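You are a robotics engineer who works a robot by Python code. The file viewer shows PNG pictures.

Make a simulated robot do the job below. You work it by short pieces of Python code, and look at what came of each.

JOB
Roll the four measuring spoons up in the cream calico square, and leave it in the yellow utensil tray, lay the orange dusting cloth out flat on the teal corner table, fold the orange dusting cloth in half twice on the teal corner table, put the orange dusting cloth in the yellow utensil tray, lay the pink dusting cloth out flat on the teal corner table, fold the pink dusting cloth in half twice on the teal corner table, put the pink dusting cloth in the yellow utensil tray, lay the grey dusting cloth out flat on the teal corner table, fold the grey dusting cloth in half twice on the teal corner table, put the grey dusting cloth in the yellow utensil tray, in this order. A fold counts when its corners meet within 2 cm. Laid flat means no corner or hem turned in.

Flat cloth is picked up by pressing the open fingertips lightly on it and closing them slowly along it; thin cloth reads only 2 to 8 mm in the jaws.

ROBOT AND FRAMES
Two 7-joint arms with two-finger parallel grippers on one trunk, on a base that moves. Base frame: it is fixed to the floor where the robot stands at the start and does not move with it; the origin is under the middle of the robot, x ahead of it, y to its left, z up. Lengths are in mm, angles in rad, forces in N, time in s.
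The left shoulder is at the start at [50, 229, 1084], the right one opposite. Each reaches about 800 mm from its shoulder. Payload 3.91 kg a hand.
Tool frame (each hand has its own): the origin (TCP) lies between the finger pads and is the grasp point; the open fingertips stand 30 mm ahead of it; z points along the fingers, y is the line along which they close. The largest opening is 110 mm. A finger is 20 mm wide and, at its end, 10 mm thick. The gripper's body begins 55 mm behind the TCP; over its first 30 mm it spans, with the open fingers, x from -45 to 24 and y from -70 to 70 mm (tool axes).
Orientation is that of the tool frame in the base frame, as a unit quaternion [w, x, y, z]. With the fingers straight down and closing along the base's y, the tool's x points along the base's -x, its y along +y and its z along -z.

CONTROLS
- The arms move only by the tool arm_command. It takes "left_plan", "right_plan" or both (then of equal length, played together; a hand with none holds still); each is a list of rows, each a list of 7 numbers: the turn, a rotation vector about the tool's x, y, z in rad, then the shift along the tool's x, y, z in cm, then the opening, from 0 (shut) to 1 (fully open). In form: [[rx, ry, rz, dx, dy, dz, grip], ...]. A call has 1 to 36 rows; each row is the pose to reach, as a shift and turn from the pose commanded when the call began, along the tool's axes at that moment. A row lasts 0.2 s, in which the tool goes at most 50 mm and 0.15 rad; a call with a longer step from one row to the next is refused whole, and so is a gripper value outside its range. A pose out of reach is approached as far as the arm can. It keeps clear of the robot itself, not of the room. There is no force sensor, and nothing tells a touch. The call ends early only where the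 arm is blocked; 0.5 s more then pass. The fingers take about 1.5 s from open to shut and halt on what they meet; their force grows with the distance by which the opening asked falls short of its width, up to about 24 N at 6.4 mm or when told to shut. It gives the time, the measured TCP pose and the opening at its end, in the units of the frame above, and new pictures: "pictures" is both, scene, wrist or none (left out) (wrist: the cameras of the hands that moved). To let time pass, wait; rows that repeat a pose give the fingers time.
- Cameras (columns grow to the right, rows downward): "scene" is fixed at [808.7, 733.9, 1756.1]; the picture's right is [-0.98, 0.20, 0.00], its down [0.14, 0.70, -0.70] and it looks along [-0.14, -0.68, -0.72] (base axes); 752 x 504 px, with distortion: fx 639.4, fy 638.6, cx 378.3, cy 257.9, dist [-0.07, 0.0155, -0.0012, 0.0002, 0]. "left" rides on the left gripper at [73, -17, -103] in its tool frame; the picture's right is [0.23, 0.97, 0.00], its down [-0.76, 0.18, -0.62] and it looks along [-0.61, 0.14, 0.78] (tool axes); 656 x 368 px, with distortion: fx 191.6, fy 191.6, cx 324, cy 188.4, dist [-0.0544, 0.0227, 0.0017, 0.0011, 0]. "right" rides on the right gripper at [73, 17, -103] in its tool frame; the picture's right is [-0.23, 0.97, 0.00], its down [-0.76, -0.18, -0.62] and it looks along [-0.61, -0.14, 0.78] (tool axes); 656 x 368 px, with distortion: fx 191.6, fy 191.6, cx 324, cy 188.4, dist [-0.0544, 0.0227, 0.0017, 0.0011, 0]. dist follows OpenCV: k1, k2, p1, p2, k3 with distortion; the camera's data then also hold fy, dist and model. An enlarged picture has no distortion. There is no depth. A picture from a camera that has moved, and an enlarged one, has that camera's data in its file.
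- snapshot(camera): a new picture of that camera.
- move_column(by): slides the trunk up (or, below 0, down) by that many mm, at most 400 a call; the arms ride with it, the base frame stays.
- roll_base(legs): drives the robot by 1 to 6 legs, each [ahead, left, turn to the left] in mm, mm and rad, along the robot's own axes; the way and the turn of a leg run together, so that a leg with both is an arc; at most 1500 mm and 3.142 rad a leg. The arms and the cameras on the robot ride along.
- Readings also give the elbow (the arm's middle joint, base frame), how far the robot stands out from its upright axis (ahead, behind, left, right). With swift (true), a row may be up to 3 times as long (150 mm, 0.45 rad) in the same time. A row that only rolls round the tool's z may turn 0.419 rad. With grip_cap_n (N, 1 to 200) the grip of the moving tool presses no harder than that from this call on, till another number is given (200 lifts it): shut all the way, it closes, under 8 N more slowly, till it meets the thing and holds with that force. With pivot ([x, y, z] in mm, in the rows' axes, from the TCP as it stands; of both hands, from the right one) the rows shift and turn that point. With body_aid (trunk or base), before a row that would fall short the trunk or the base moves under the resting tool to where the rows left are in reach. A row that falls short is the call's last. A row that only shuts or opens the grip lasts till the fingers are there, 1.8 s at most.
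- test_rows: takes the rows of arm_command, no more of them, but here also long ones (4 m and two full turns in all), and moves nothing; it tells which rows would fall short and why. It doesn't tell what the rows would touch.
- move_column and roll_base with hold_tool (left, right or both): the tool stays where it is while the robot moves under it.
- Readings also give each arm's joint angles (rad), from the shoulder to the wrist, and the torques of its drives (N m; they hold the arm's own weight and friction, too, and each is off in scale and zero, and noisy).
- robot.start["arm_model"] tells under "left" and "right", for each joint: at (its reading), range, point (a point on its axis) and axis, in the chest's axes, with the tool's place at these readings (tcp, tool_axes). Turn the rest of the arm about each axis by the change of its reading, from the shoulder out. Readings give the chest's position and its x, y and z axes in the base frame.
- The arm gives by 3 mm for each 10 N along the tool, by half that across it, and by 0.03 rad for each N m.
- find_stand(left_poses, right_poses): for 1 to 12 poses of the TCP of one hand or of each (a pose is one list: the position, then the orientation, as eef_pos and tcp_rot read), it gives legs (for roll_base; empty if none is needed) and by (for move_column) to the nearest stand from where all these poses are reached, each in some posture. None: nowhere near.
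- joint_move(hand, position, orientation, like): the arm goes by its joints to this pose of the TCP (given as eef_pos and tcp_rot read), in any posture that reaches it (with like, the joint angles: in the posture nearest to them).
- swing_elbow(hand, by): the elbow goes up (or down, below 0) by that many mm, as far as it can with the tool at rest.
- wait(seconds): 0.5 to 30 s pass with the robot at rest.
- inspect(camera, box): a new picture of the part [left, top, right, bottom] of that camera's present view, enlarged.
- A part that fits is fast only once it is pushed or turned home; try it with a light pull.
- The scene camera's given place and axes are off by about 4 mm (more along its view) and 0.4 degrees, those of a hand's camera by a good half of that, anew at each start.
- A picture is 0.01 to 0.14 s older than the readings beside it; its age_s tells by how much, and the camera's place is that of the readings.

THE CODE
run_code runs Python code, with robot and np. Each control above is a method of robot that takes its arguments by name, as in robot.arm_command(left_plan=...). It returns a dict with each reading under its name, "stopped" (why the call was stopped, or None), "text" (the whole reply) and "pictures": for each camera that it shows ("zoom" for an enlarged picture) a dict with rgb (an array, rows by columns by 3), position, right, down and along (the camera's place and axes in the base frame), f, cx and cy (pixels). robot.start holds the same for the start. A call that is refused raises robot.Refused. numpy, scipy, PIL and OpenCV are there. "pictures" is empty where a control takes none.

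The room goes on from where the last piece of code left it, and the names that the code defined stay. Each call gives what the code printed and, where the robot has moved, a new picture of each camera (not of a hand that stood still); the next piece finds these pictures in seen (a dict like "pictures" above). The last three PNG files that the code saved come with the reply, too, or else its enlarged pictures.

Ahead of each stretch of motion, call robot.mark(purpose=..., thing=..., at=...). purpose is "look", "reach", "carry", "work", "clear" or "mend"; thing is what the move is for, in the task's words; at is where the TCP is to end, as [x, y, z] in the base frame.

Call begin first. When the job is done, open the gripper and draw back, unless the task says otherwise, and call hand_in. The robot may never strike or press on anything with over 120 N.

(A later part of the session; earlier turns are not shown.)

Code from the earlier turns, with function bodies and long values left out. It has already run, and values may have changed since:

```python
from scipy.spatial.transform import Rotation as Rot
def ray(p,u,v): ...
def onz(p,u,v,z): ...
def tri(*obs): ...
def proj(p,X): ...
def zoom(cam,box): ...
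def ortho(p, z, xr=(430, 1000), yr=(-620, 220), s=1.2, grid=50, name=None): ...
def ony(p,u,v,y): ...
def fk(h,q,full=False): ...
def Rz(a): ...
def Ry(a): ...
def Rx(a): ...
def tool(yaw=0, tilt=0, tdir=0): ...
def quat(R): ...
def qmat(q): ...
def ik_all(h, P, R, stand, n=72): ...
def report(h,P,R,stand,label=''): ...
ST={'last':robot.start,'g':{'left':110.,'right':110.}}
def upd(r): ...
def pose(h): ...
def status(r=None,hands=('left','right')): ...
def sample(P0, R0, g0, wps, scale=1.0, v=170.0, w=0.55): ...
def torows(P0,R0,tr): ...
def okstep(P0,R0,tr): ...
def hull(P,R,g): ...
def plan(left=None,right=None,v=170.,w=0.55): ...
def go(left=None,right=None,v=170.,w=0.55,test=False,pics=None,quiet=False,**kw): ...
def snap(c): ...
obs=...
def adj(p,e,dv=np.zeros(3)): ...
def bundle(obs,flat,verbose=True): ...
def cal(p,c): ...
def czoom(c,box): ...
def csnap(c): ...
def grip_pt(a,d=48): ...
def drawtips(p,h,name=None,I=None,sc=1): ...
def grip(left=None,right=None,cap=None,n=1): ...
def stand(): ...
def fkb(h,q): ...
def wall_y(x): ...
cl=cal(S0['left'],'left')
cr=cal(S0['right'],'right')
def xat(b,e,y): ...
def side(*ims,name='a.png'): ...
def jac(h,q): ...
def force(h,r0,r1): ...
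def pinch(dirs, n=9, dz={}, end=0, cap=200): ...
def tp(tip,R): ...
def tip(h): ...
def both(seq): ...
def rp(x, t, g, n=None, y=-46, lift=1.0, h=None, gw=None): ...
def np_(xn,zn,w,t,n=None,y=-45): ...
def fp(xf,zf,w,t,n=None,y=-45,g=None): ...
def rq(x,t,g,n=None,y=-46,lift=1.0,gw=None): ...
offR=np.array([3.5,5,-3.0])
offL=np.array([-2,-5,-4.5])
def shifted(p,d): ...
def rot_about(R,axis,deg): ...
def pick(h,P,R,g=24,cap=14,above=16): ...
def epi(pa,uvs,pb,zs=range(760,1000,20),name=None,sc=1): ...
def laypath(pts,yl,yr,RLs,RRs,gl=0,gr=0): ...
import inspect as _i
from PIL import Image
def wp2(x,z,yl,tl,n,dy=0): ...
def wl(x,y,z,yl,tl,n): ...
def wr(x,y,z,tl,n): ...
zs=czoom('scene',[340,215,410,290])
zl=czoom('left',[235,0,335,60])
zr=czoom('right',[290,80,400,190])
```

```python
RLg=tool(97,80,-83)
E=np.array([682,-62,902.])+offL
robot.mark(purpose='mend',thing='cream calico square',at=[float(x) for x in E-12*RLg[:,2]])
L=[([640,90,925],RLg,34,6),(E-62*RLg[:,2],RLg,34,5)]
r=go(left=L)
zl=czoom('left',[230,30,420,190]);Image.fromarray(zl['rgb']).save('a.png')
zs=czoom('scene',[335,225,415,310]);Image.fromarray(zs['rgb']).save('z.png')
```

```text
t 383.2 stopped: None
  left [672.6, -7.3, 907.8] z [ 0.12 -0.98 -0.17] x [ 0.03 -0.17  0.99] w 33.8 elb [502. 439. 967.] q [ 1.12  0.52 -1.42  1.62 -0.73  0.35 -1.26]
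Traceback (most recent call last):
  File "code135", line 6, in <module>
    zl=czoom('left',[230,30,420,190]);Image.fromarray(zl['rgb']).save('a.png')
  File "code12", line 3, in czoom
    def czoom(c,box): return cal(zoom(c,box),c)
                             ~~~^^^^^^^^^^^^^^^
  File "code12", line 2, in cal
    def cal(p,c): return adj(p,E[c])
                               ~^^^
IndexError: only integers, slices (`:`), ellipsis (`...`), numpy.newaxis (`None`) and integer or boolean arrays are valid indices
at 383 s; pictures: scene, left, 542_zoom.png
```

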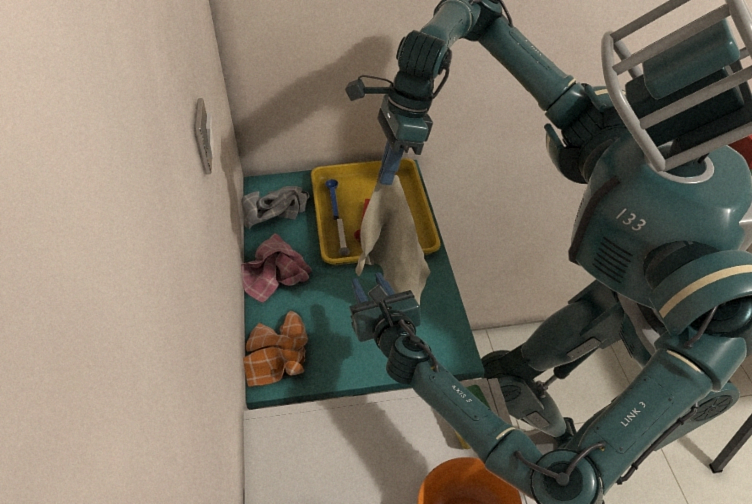

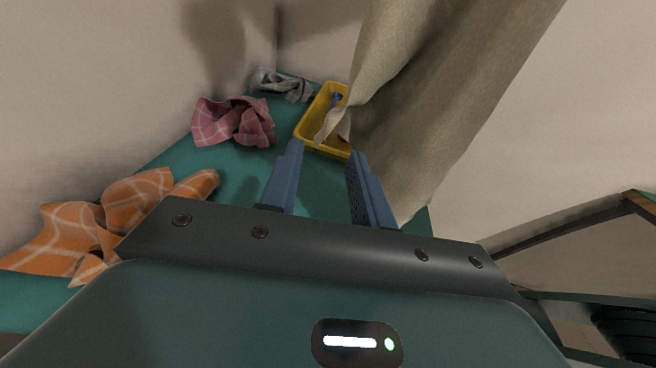

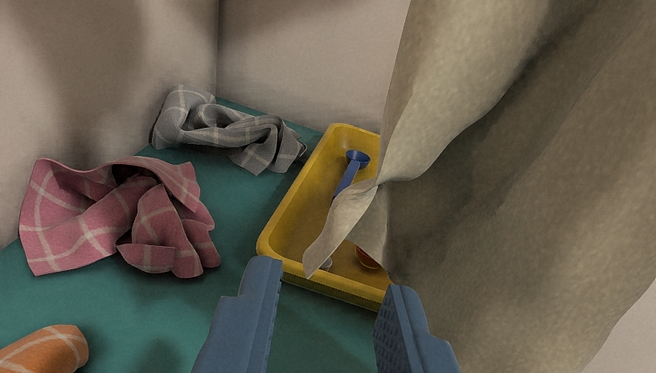

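```python
EAR=E.copy()
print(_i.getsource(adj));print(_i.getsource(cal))
import linecache
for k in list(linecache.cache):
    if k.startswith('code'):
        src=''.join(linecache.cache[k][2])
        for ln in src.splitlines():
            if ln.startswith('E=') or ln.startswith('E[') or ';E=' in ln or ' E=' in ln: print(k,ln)
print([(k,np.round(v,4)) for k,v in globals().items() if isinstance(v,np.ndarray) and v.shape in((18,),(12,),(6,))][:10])
```

```text
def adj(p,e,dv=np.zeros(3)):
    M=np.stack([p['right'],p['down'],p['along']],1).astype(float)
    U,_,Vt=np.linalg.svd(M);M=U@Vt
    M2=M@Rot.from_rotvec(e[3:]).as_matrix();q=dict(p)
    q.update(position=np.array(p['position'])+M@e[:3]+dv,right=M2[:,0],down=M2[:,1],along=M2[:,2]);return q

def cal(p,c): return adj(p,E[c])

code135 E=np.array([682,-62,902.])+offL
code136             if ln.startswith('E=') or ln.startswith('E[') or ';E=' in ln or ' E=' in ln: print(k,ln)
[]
at 383 s; pictures: none, as the robot has not moved
```

```python
def Mof(p):
    M=np.stack([p['right'],p['down'],p['along']],1).astype(float);U,_,Vt=np.linalg.svd(M);return U@Vt
def recov(raw,c):
    M=Mof(raw);return np.r_[M.T@(np.array(c['position'])-np.array(raw['position'])),Rot.from_matrix(M.T@Mof(c)).as_rotvec()]
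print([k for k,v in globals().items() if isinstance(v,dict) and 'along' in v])
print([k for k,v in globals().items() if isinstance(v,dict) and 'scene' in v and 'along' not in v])
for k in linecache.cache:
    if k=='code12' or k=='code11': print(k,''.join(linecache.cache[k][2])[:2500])
es=recov(zoom('scene',[340,215,410,290]),zs);er=recov(zoom('right',[290,80,400,190]),zr)
print(es,er)
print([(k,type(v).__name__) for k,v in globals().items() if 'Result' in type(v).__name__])
```

```text
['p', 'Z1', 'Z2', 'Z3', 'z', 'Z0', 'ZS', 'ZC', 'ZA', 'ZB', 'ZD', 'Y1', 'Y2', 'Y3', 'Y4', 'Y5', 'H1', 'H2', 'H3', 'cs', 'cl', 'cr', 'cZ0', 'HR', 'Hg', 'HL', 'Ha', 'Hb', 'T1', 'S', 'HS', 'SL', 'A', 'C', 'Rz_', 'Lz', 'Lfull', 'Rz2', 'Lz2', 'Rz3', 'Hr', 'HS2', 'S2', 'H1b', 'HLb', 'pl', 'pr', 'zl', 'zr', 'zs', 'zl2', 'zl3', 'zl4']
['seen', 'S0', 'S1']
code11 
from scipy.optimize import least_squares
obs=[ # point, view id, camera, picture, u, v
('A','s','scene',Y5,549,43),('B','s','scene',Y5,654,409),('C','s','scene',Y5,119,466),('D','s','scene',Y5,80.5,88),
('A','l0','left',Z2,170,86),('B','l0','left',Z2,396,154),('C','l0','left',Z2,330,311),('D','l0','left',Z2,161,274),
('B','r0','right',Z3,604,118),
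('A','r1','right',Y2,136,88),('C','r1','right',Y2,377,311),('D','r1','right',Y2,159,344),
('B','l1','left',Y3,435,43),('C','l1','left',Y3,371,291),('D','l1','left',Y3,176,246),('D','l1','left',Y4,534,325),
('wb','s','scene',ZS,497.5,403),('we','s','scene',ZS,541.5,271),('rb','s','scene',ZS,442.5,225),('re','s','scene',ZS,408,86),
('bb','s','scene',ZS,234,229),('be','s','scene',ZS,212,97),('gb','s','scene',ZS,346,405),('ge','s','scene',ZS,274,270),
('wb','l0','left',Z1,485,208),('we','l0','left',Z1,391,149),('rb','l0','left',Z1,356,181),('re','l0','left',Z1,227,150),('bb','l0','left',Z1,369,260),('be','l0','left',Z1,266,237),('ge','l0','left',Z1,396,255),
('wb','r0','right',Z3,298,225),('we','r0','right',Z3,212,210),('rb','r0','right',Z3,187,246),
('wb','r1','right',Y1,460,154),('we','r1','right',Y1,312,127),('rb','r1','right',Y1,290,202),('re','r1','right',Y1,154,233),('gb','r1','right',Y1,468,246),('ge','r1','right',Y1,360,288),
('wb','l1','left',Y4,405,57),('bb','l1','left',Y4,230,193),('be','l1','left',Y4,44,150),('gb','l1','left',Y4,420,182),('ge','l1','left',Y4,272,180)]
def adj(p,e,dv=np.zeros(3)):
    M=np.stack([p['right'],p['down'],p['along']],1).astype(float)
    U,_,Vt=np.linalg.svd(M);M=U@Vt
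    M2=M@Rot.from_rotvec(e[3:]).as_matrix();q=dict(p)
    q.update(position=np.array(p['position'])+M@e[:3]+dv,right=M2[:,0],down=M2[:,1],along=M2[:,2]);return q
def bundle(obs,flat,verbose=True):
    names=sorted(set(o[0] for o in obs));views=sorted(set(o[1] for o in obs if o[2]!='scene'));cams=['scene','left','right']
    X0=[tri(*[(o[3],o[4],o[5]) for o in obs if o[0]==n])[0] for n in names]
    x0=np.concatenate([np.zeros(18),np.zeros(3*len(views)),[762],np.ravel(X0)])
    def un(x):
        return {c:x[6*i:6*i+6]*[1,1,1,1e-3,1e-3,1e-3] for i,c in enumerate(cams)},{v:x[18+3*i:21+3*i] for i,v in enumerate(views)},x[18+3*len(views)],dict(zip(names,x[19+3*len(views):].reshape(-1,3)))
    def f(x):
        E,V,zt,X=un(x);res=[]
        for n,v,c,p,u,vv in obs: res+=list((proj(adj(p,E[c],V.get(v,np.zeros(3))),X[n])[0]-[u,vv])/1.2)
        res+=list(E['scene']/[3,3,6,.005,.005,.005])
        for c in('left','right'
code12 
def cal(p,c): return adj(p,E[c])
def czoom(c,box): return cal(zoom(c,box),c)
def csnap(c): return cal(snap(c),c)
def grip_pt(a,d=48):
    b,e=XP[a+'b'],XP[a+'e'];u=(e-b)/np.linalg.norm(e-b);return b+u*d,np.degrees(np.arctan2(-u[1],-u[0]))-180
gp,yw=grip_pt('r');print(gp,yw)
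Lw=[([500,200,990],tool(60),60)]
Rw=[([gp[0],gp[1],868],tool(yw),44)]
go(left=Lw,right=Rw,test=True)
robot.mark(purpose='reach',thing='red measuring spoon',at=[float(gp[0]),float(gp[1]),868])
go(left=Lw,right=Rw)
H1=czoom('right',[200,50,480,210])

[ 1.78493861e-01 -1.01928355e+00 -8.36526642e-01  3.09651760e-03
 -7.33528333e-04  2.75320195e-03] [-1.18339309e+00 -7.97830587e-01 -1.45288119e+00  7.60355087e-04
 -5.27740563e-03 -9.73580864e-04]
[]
at 383 s; pictures: 544_zoom.png, 545_zoom.png
```

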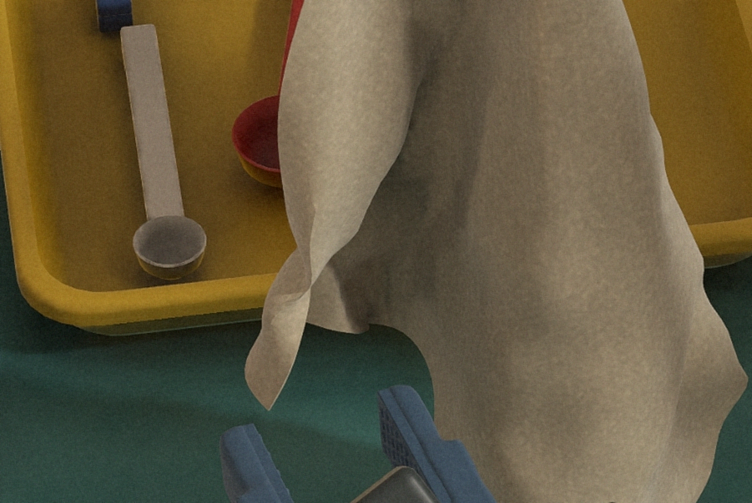

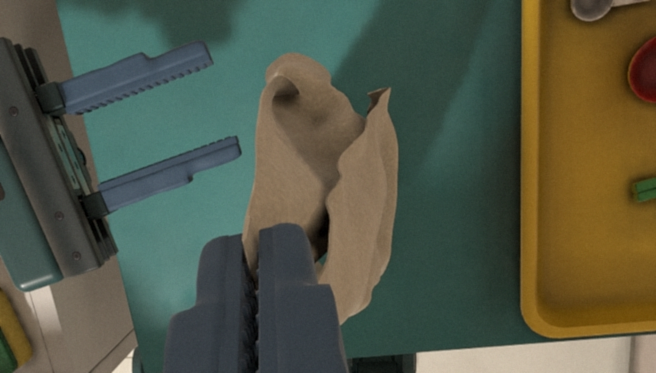

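```python
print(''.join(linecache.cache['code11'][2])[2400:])
for nm in ('S0','S1'):
    try: print(nm,recov(globals()[nm]['left'],cl),recov(globals()[nm]['right'],cr))
    except Exception as ex: print(ex)
```

```text
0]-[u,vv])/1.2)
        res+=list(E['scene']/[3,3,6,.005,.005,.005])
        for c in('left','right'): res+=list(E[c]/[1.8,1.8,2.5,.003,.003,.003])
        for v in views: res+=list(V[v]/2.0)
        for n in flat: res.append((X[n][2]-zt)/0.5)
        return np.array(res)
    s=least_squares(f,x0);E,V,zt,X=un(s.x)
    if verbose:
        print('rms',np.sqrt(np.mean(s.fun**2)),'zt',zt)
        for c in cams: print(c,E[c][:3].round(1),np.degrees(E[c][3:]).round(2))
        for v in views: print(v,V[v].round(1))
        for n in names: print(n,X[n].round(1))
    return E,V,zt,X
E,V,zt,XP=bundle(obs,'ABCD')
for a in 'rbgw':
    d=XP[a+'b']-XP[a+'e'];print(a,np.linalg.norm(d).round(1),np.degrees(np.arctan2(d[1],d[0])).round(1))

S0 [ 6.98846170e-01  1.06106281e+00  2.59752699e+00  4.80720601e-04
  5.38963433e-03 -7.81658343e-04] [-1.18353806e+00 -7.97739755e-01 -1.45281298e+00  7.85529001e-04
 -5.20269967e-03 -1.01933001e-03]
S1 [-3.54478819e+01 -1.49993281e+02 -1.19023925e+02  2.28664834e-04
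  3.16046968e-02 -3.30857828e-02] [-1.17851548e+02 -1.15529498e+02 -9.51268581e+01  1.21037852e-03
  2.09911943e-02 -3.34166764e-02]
at 383 s; pictures: none, as the robot has not moved
```

```python
CAL,_V,_zt,_X=bundle(obs,'ABCD',verbose=False)
print(CAL['scene']-es,CAL['right']-er)
E=CAL
def cal(p,c): return adj(p,CAL[c])
Pg=EAR-14*RLg[:,2]+[0,0,1]
robot.mark(purpose='mend',thing='cream calico square',at=[float(x) for x in Pg])
r=go(left=[(Pg,RLg,30,4)])
grip(left=0,cap=200)
zl=czoom('left',[250,60,420,190]);Image.fromarray(zl['rgb']).save('a.png')
```

```text
[-3.07809334e-14 -9.90318938e-14 -5.58442181e-14 -1.17093835e-16
  4.07660017e-17  1.16660154e-16] [-1.44965811e-04  9.08318158e-05  6.82093606e-05  2.51739134e-05
  7.47059616e-05 -4.57491464e-05]
t 384.7 stopped: None
  left [678.9, -53.3, 901.6] z [ 0.12 -0.98 -0.18] x [ 0.02 -0.18  0.98] w 29.9 elb [518. 398. 965.] q [ 1.14  0.38 -1.45  1.5  -0.76  0.31 -1.24]
widths 1.8 2.1 None
at 386 s; pictures: scene, left, a.png
```

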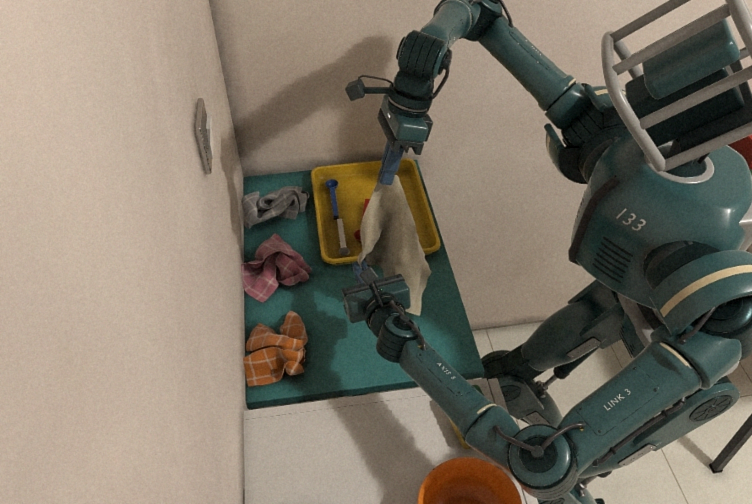

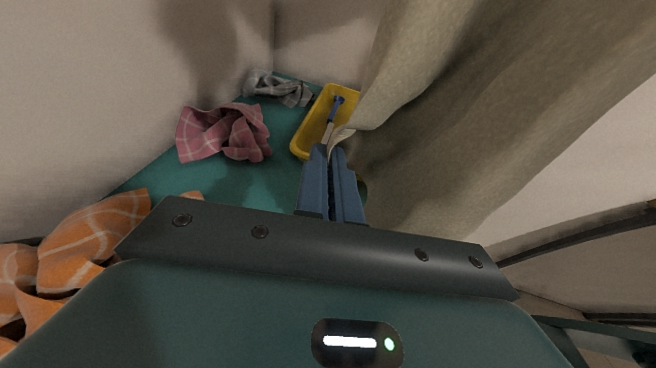

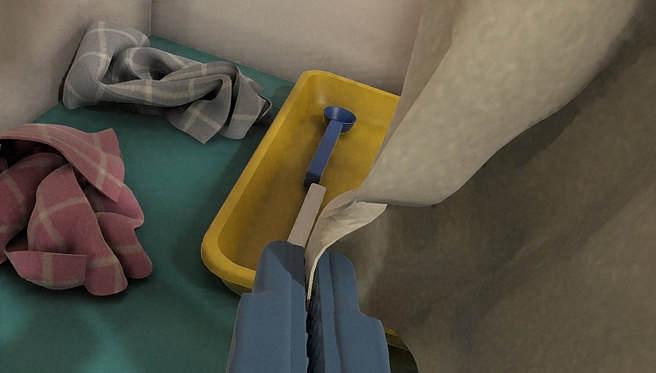

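```python
RA=tool(90,15,-90);RB=tool(-182,12,75)
L=[(tp([665,-15,955],tool(94,52,-86)),tool(94,52,-86),0,5),(tp([632,48,1050],RA),RA,0,6)]
Rr=[(tp([628,-105,1085],tool(-181,15,45)),tool(-181,15,45),0,5),(tp([625,-138,1055],RB),RB,0,6)]
robot.mark(purpose='mend',thing='cream calico square',at=[float(x) for x in L[-1][0]])
r0=ST['last']
r=go(left=L,right=Rr)
print(force('left',r0,r))
zs=czoom('scene',[340,170,470,350]);Image.fromarray(zs['rgb']).save('z.png')
zl=czoom('left',[200,0,460,190]);Image.fromarray(zl['rgb']).save('a.png')
zr=czoom('right',[100,50,420,230]);Image.fromarray(zr['rgb']).save('b.png')
```

```text
t 388.6 stopped: None
  left [631.3, 57.3, 1077.5] z [ 0.   -0.26 -0.96] x [ 0.   -0.96  0.26] w 1.8 elb [ 476.  364. 1284.] q [ 2.32  0.26 -2.02  1.51 -0.7   1.22 -0.52]
  right [623.0, -144.4, 1084.0] z [ 0.06  0.2  -0.98] x [ 1.   -0.04  0.05] w 2.1 elb [ 394. -378. 1204.] q [ 2.18  0.87 -1.8   1.71 -1.05  1.58  0.84]
[-18.53799227   1.91341501   1.18159431]
at 389 s; pictures: scene, right, left, z.png, a.png, b.png
```

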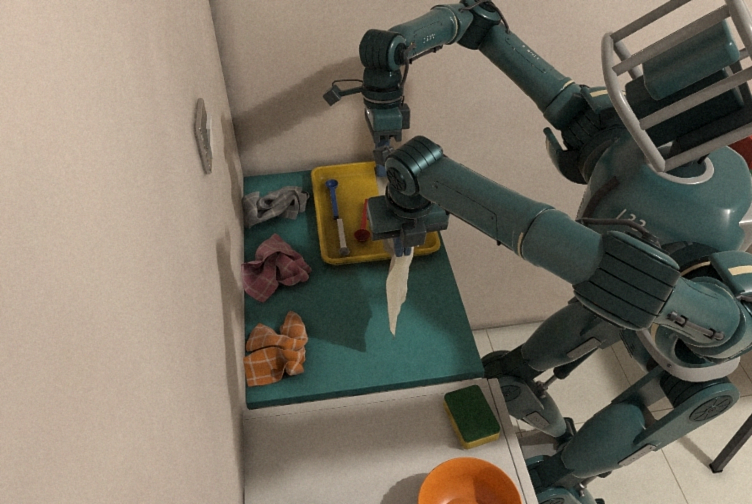

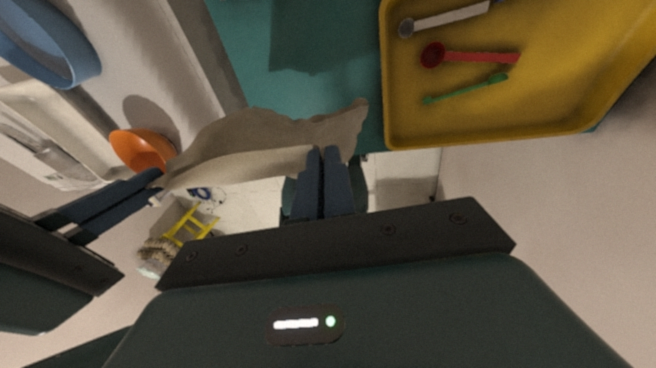

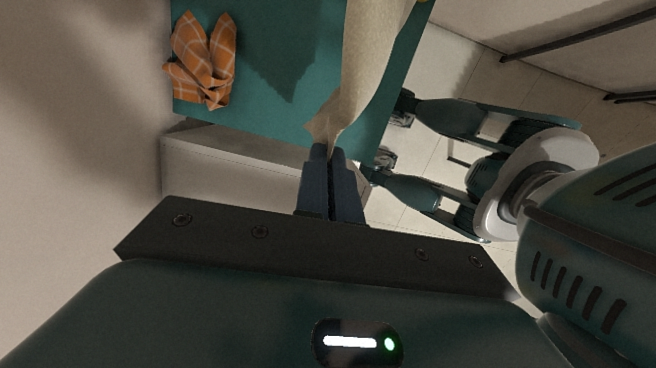

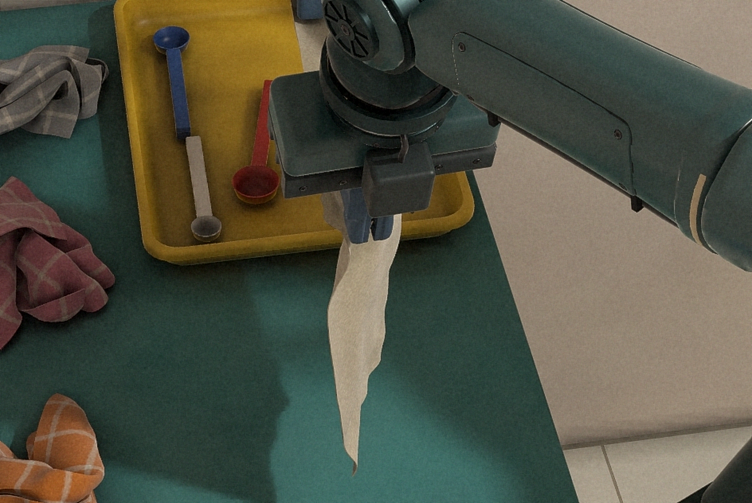

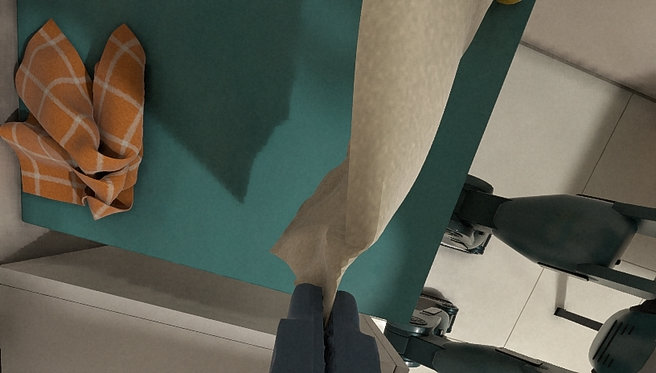

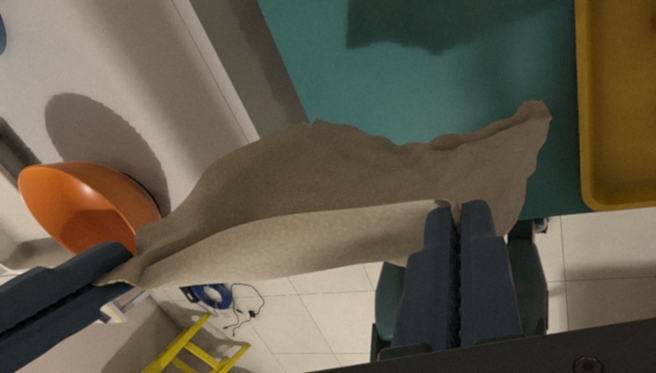

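```python
print(tri((zs,355,473),(zl,273,250),(zr,315,121)),tri((zs,355,473),(zl,273,250)))
pl=csnap('left');zl5=czoom('left',[330,0,470,60]);Image.fromarray(zl5['rgb']).save('a.png')
print(tip('left'),tip('right'))
zl6=czoom('left',[290,90,380,165]);Image.fromarray(zl6['rgb']).save('b.png')
zr6=czoom('right',[130,140,230,215]);Image.fromarray(zr6['rgb']).save('z.png')
```

```text
(array([647.91236687,  55.24873824, 835.05521511]), [12.0, 10.9, 1.6]) (array([647.10025707,  54.32798738, 833.07663515]), [11.4, 11.4])
[ 631.39535442   49.39661782 1048.55993335] [ 624.66699023 -138.40164519 1054.65309415]
at 391 s; pictures: a.png, b.png, z.png
```

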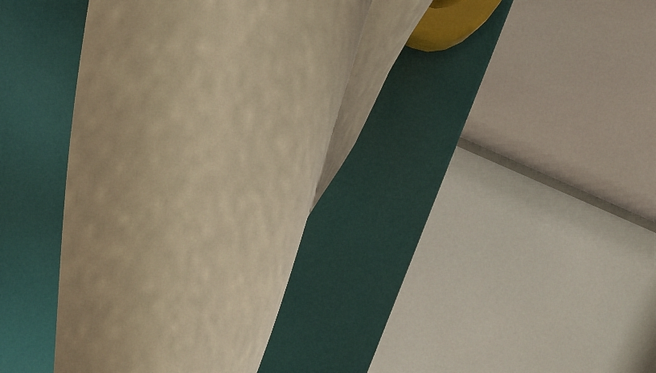

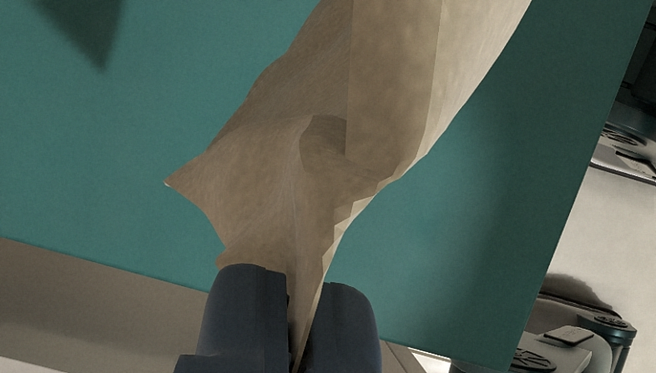

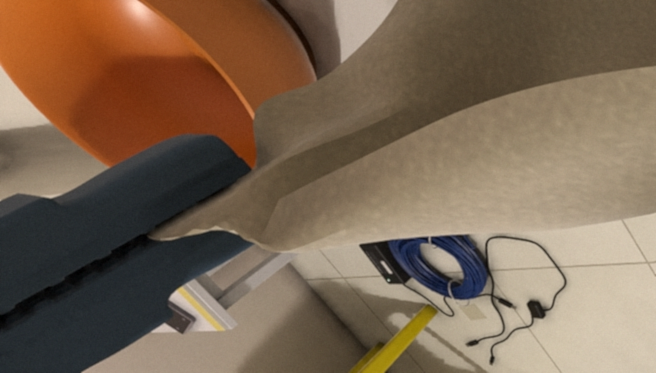

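```python
def wq(x,z,tl,n,lean=13):
    yy=-(x-750)*0.057
    RL=rot_about(tool(87,lean,-93),[0,1,0],-tl);RR=rot_about(tool(-183,lean*0.8,87),[0,1,0],-tl)
    return (tp([x+3,54+yy,z-1.5],RL),RL,0,n),(tp([x-2,-134+yy,z],RR),RR,0,n)
W=[wq(530,1062,0,4),wq(455,1035,-4,4),wq(452,935,-8,4),wq(490,850,-10,4),wq(590,812,-10,4),wq(690,790,-8,5),wq(748,773,-3,5)]
go(left=[a for a,b in W],right=[b for a,b in W],test=True)
```

```text
left rows 30 min tip z 769 body z 840 max x 833 y -10..154
right rows 30 min tip z 771 body z 843 max x 847 y -236..-61
every row is in reach
at 391 s; pictures: scene
```

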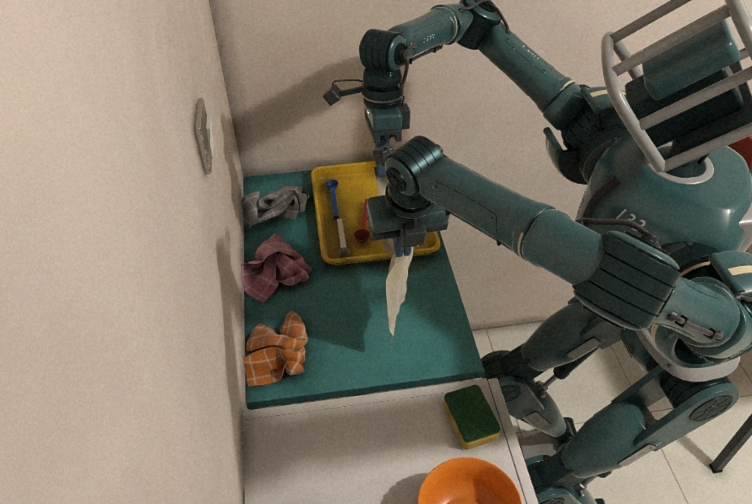

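```python
robot.mark(purpose='mend',thing='cream calico square',at=[float(x) for x in W[-1][0][0]])
r=go(left=[a for a,b in W],right=[b for a,b in W])
zs=czoom('scene',[300,240,480,400]);Image.fromarray(zs['rgb']).save('z.png')
pl=csnap('left');pr=csnap('right')
side(ortho(pl,768,(420,820),(-220,160),1.3),ortho(zs,768,(420,820),(-220,160),1.3),name='b.png')
```

```text
t 397.0 stopped: None
  left [752.8, 59.1, 801.1] z [-0.06 -0.22 -0.97] x [-0.05 -0.97  0.22] w 1.8 elb [ 554.  285. 1096.] q [ 1.64  0.01 -2.18  0.87 -0.86  1.06 -0.94]
  right [748.1, -139.7, 802.8] z [-0.04  0.18 -0.98] x [ 1.   -0.05 -0.05] w 2.1 elb [ 497. -296. 1080.] q [ 1.58  0.52 -1.93  1.11 -1.21  1.21  0.51]
at 397 s; pictures: scene, right, left, z.png, b.png
```

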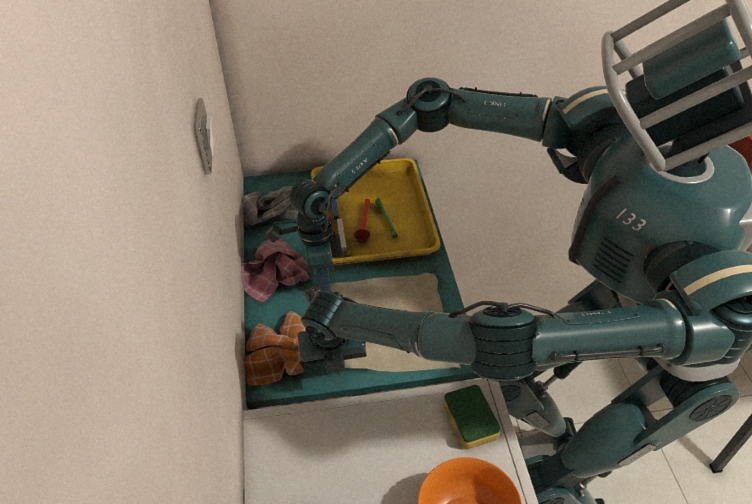

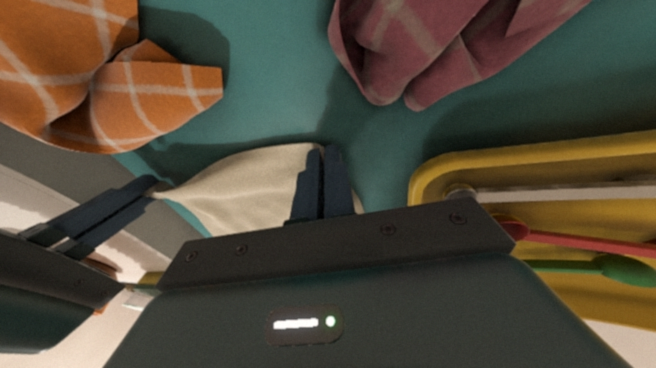

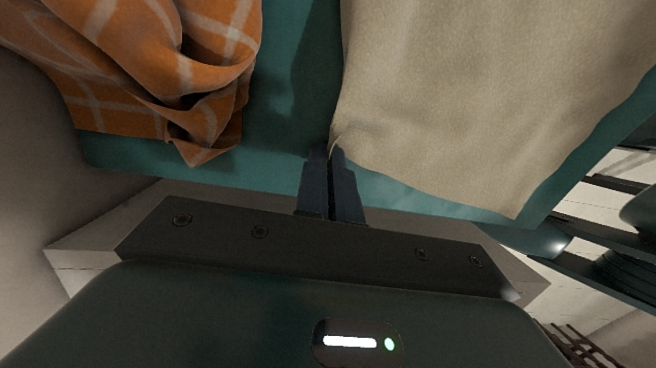

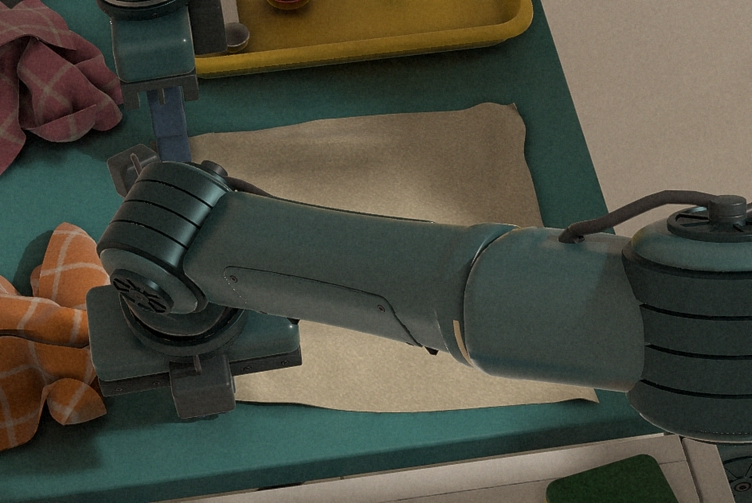

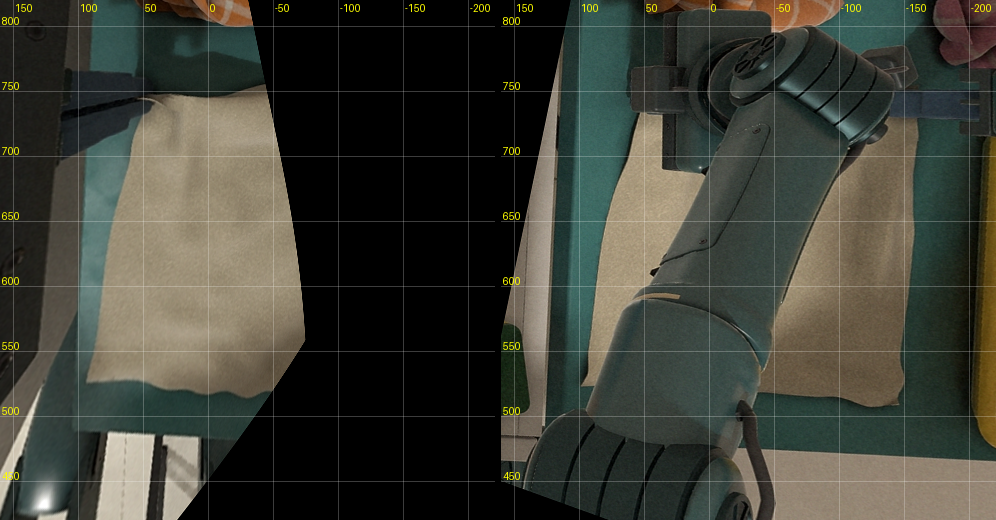

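```python
RRv=tool(-183);RLn=pose('left')[1]
robot.mark(purpose='clear',thing='cream calico square',at=[746,-138,830])
L=[(tp([751,54,770],RLn),RLn,10,2),(tp([753,56,771],RLn),RLn,24,3),(tp([755,66,805],RLn),RLn,30,3),([640,150,920],tool(78),36,5),([480,220,985],tool(70),36,6)]
Rr=[(tp([746,-137,766],RRv),RRv,4,2),(tp([746,-138,765],RRv),RRv,36,4),([745,-140,835],tool(-176),36,3),([690,-240,872],tool(-132),36,5),([640,-305,858],tool(-102),36,5)]
r=go(left=L,right=Rr)
zs=czoom('scene',[300,240,480,400])
ortho(zs,768,(440,820),(-220,160),1.6,name='b.png')
H=czoom('right',[180,20,470,215]);Image.fromarray(H['rgb']).save('a.png')
```

```text
t 403.2 stopped: None
  left [479.1, 220.3, 984.8] z [-0.   -0.01 -1.  ] x [-0.34 -0.94  0.01] w 35.9 elb [ 406.  494. 1277.] q [ 2.52  0.71 -2.18  2.37 -1.    1.18 -0.55]
  right [639.3, -304.8, 858.0] z [ 0.01  0.   -1.  ] x [0.21 0.98 0.  ] w 35.6 elb [ 369. -419. 1117.] q [ 1.84  1.1  -2.04  1.65 -1.47  1.33 -0.89]
at 403 s; pictures: scene, right, left, b.png, a.png
```

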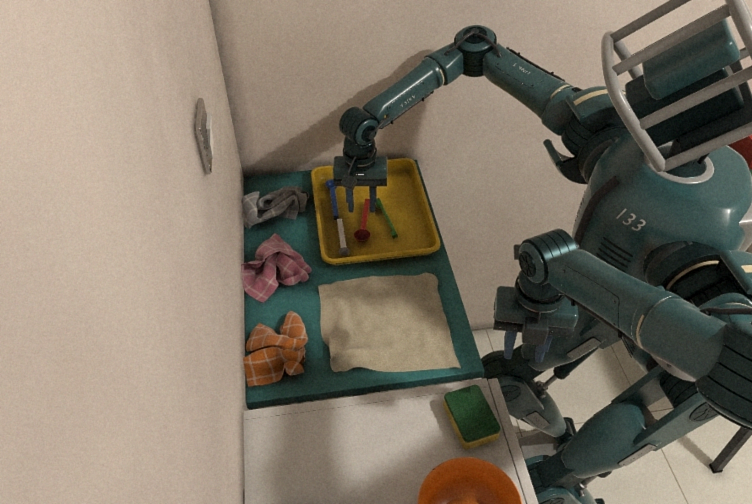

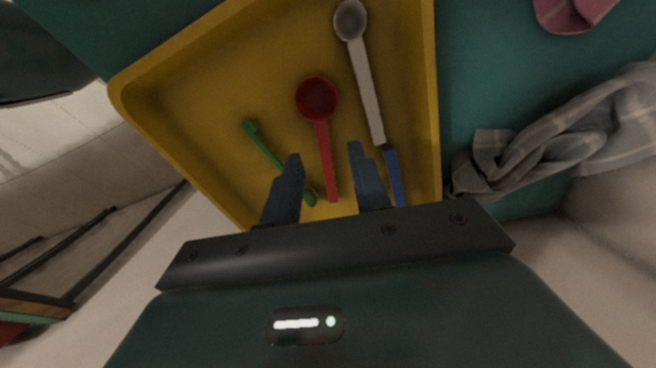

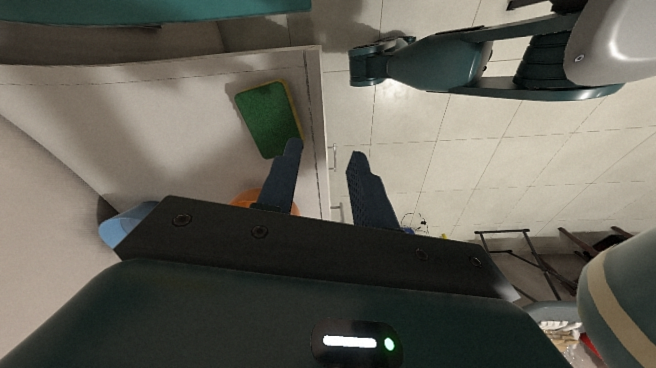

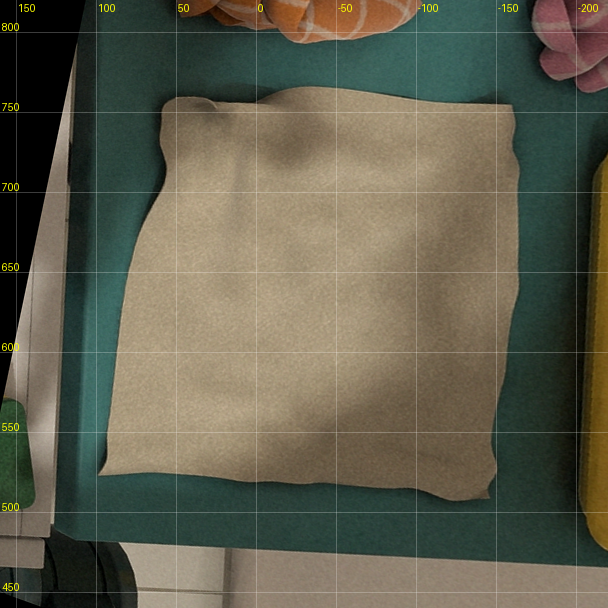

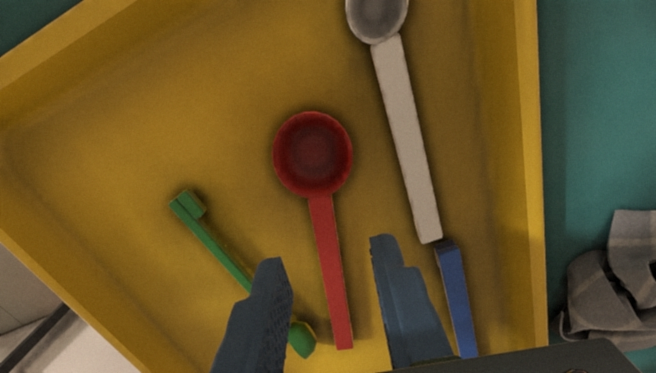

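```python
zs2=czoom('scene',[320,170,410,265]);Image.fromarray(zs2['rgb']).save('z.png')
def hd(a,b): d=np.array(a)-np.array(b);return np.degrees(np.arctan2(d[1],d[0])).round(1),np.linalg.norm(d).round(1)
rb,re=onz(H,313,153,785),onz(H,345,349,785);print('red',rb,re,hd(rb,re))
wb,we=onz(H,377,8,779),onz(H,431,241,779);print('white',wb,we,hd(wb,we))
be=onz(H,447,250,782);b2=onz(H,467,355,782);print('blue',be,b2,hd(be,b2))
ge,gb=onz(H,175,203,785),onz(H,297,335,785);print('green',ge,gb,hd(ge,gb))
ortho(H,783,(540,740),(-480,-200),3,grid=20,name='b.png')
```

```text
red [ 646.80438446 -268.14384434  785.        ] [ 610.94396545 -386.98093777  785.        ] (np.float64(73.2), np.float64(124.1))
white [ 691.82530368 -233.64344707  779.        ] [ 684.97124099 -338.01631918  779.        ] (np.float64(86.2), np.float64(104.6))
blue [ 691.35008222 -345.47898533  782.        ] [ 684.7099901  -431.49051633  782.        ] (np.float64(85.6), np.float64(86.3))
green [ 573.63658151 -259.04559626  785.        ] [ 587.51142686 -362.03851728  785.        ] (np.float64(97.7), np.float64(103.9))
at 403 s; pictures: z.png, b.png
```

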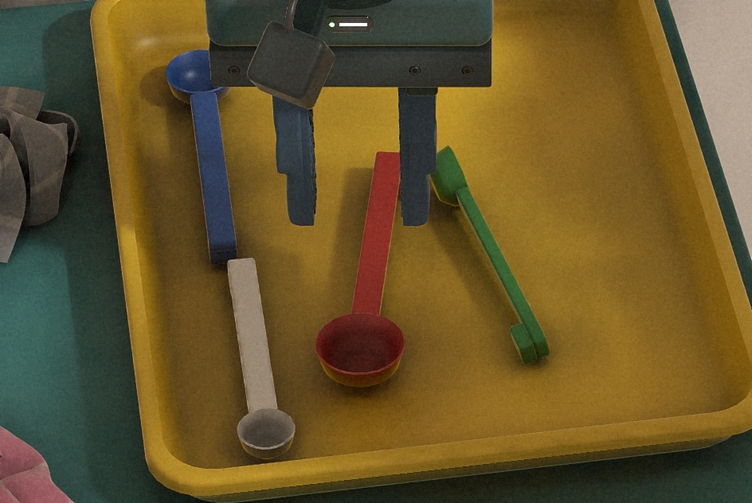

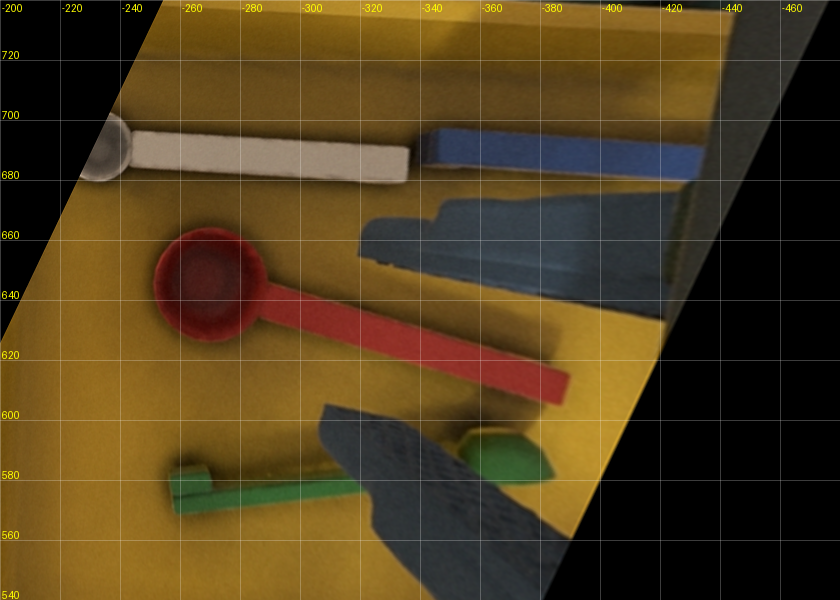

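```python
ux=np.array([0.998,-0.057,0]);uy=np.array([0.057,0.998,0])
def slot(d,t,z): 
    P=np.array([517,-27,0.])+d*ux+t*uy+offR;P[2]=z;return P
robot.mark(purpose='reach',thing='red measuring spoon',at=[634,-311,808])
ok=pick('right',[633.8,-311.2,808],tool(-106.8),g=26,cap=14)
if ok:
    P=slot(96,8.5,806);Rs=tool(-93.3)
    robot.mark(purpose='carry',thing='red measuring spoon',at=[float(x) for x in P])
    r=go(right=[([633,-305,852],tool(-106),0,3),([622,-150,866],tool(-98),0,4),(P+[0,-6,26],Rs,0,4),(P,Rs,0,4)])
    H=czoom('right',[200,20,450,200]);Image.fromarray(H['rgb']).save('a.png')
```

```text
widths 35.9 11.3 None
t 410.2 stopped: None
  right [616.2, -18.8, 805.8] z [-0.01  0.   -1.  ] x [0.06 1.   0.  ] w 11.3 elb [ 506. -276. 1107.] q [ 1.68  0.45 -1.99  1.75 -1.53  1.19 -0.28]
at 410 s; pictures: scene, right, a.png
```

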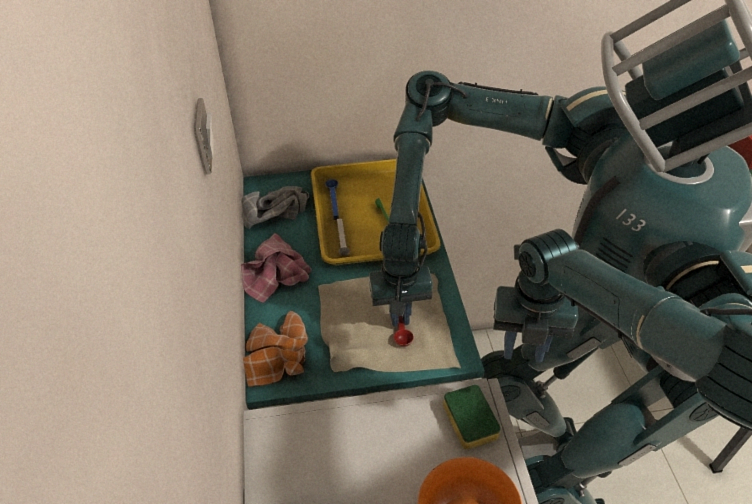

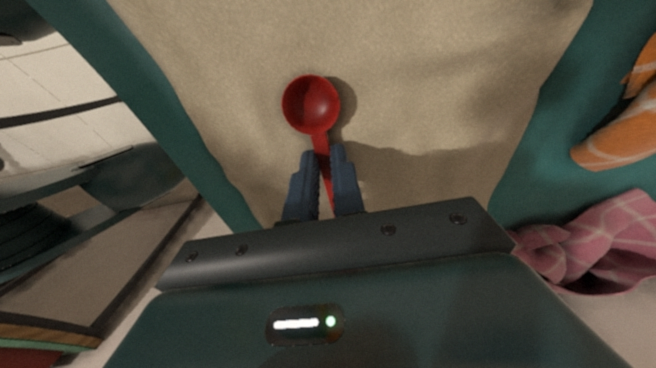

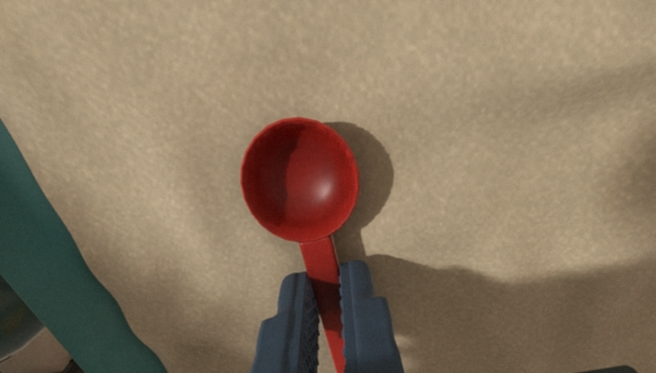

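```python
robot.mark(purpose='clear',thing='red measuring spoon',at=[617,-22,845])
grip(right=23)
robot.mark(purpose='reach',thing='blue measuring spoon',at=[686,-417,805])
Rb=tool(-94.4)
r=go(right=[([617,-24,848],None,24,3),([655,-230,868],Rb,26,5),([685,-408,848],Rb,26,5),([686,-417.3,832],Rb,26,2)],quiet=True)
H=czoom('right',[200,20,450,200]);Image.fromarray(H['rgb']).save('a.png')
ortho(H,782,(640,740),(-480,-320),4,grid=10,name='b.png');status()
```

```text
widths 35.9 23.2 None
t 414.9 stopped: None
  left [479.3, 220.3, 984.7] z [-0.   -0.01 -1.  ] x [-0.34 -0.94  0.01] w 35.9 elb [ 405.  494. 1277.] q [ 2.52  0.71 -2.18  2.37 -1.    1.18 -0.55]
  right [687.0, -417.5, 833.5] z [ 0.01 -0.   -1.  ] x [ 0.07  1.   -0.  ] w 25.3 elb [ 394. -406. 1096.] q [ 1.68  1.01 -1.99  1.12 -1.38  1.31 -1.47]
at 415 s; pictures: scene, right, a.png, b.png
```

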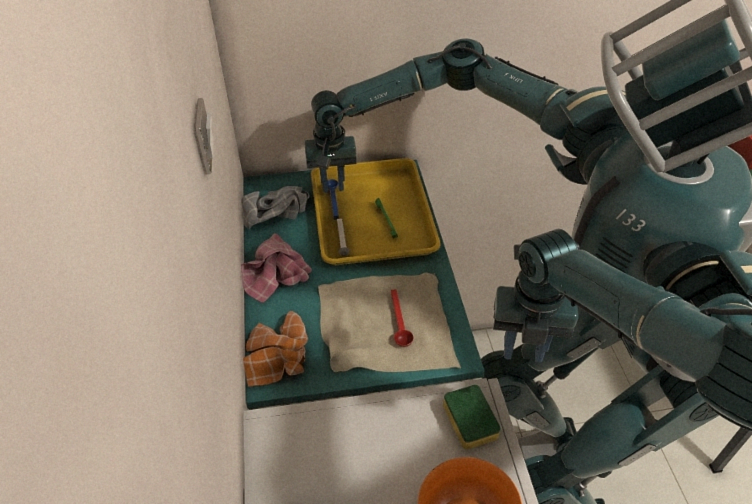

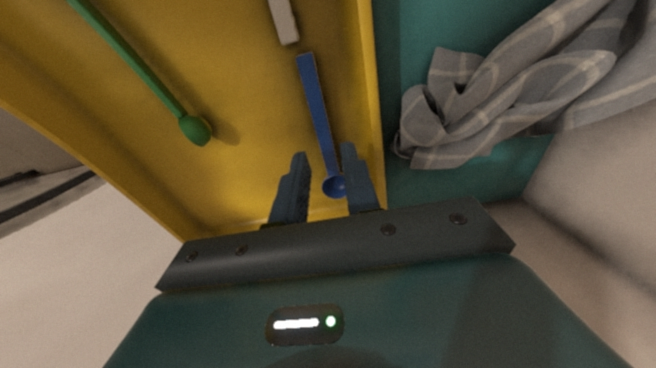

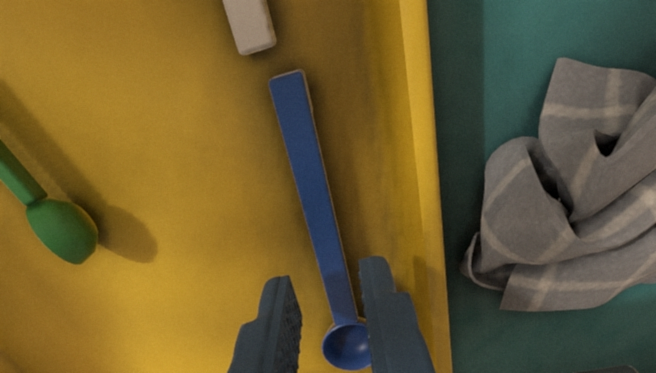

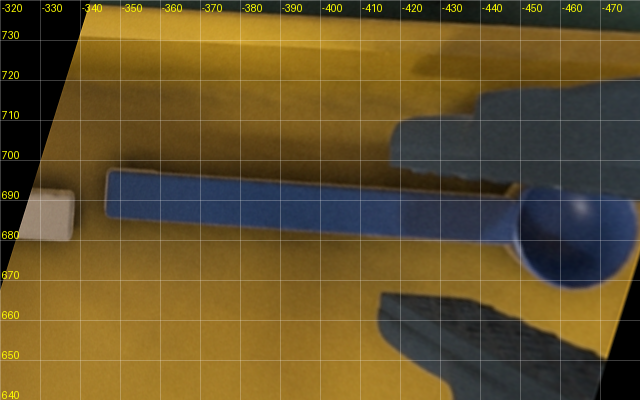

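```python
zs=czoom('scene',[365,275,445,360]);ortho(zs,785,(520,660),(-130,80),3,grid=10,name='b.png')
r=go(right=[([686.7,-418,805],Rb,25,4)],quiet=True)
if not r['stopped'] and abs(pose('right')[0][2]-805)<2.5:
    grip(right=0,cap=14)
    P=slot(72,-11.5,805)
    robot.mark(purpose='carry',thing='blue measuring spoon',at=[float(x) for x in P])
    r=go(right=[([684,-412,850],Rb,0,3),([640,-230,868],Rs,0,4),(P+[2,-18,44],Rs,0,4),(P+[0,0,20],Rs,0,3)])
    H=czoom('right',[200,20,450,200]);Image.fromarray(H['rgb']).save('a.png')
    ortho(H,783,(560,660),(-100,80),4,grid=10,name='z.png')
```

```text
widths 35.9 11.3 None
t 421.0 stopped: None
  right [593.3, -38.4, 825.0] z [-0.  0. -1.] x [0.06 1.   0.  ] w 11.3 elb [ 492. -301. 1120.] q [ 1.73  0.54 -1.99  1.89 -1.54  1.21 -0.24]
at 421 s; pictures: scene, right, b.png, a.png, z.png
```

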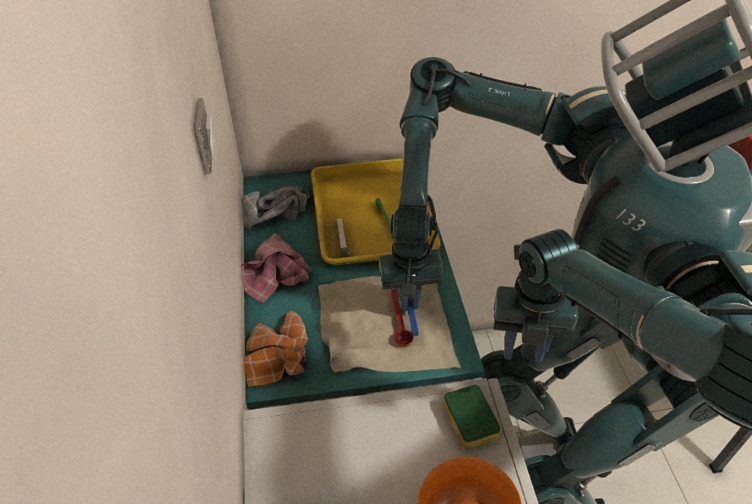

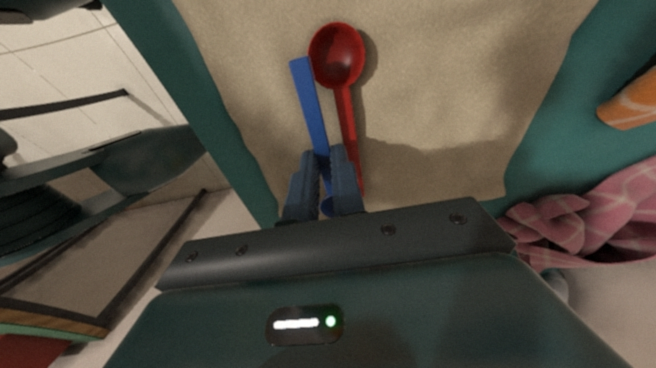

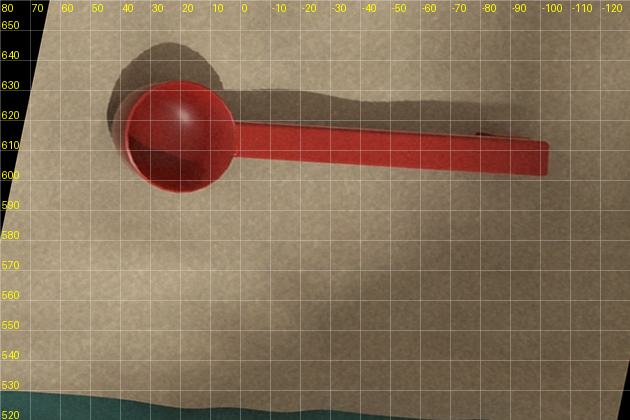

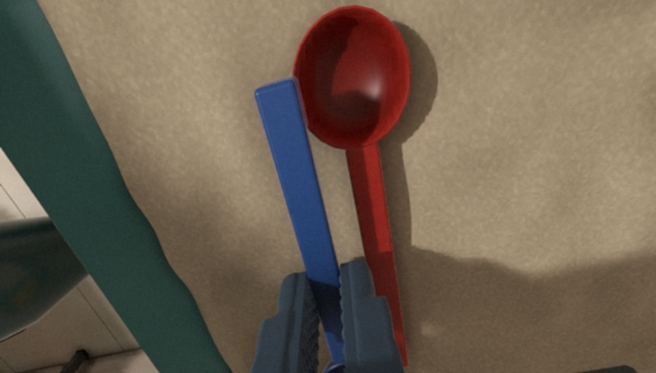

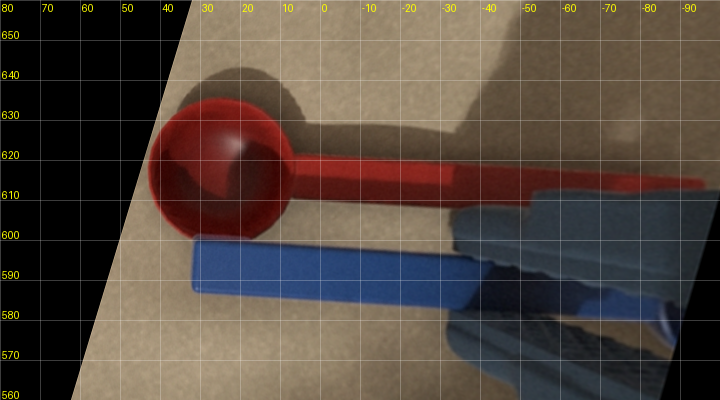

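```python
r=go(right=[([589,-37,814],Rs,0,2),([589,-37,804],Rs,0,3)],quiet=True)
robot.mark(purpose='clear',thing='blue measuring spoon',at=[588,-38,845])
r=go(right=[([587,-37,804],Rs,18,3),([587,-37,804.5],Rs,18,1),([587,-38,845],Rs,19,4)],quiet=True)
Rw=tool(-93.8)
robot.mark(purpose='reach',thing='white measuring spoon',at=[689,-276,804])
r=go(right=[([635,-150,864],Rw,25,4),([688,-270,848],Rw,25,4),([689,-276,830],Rw,25,2)])
H=czoom('right',[200,20,450,200]);ortho(H,779,(640,740),(-360,-200),4,grid=10,name='a.png')
zs=czoom('scene',[365,275,445,360]);ortho(zs,784,(520,660),(-130,80),3,grid=10,name='b.png')
```

```text
t 427.0 stopped: None
  right [689.3, -275.3, 829.9] z [ 0.  0. -1.] x [0.06 1.   0.  ] w 24.6 elb [ 423. -385. 1107.] q [ 1.72  0.89 -2.01  1.44 -1.43  1.26 -1.05]
at 427 s; pictures: scene, right, a.png, b.png
```

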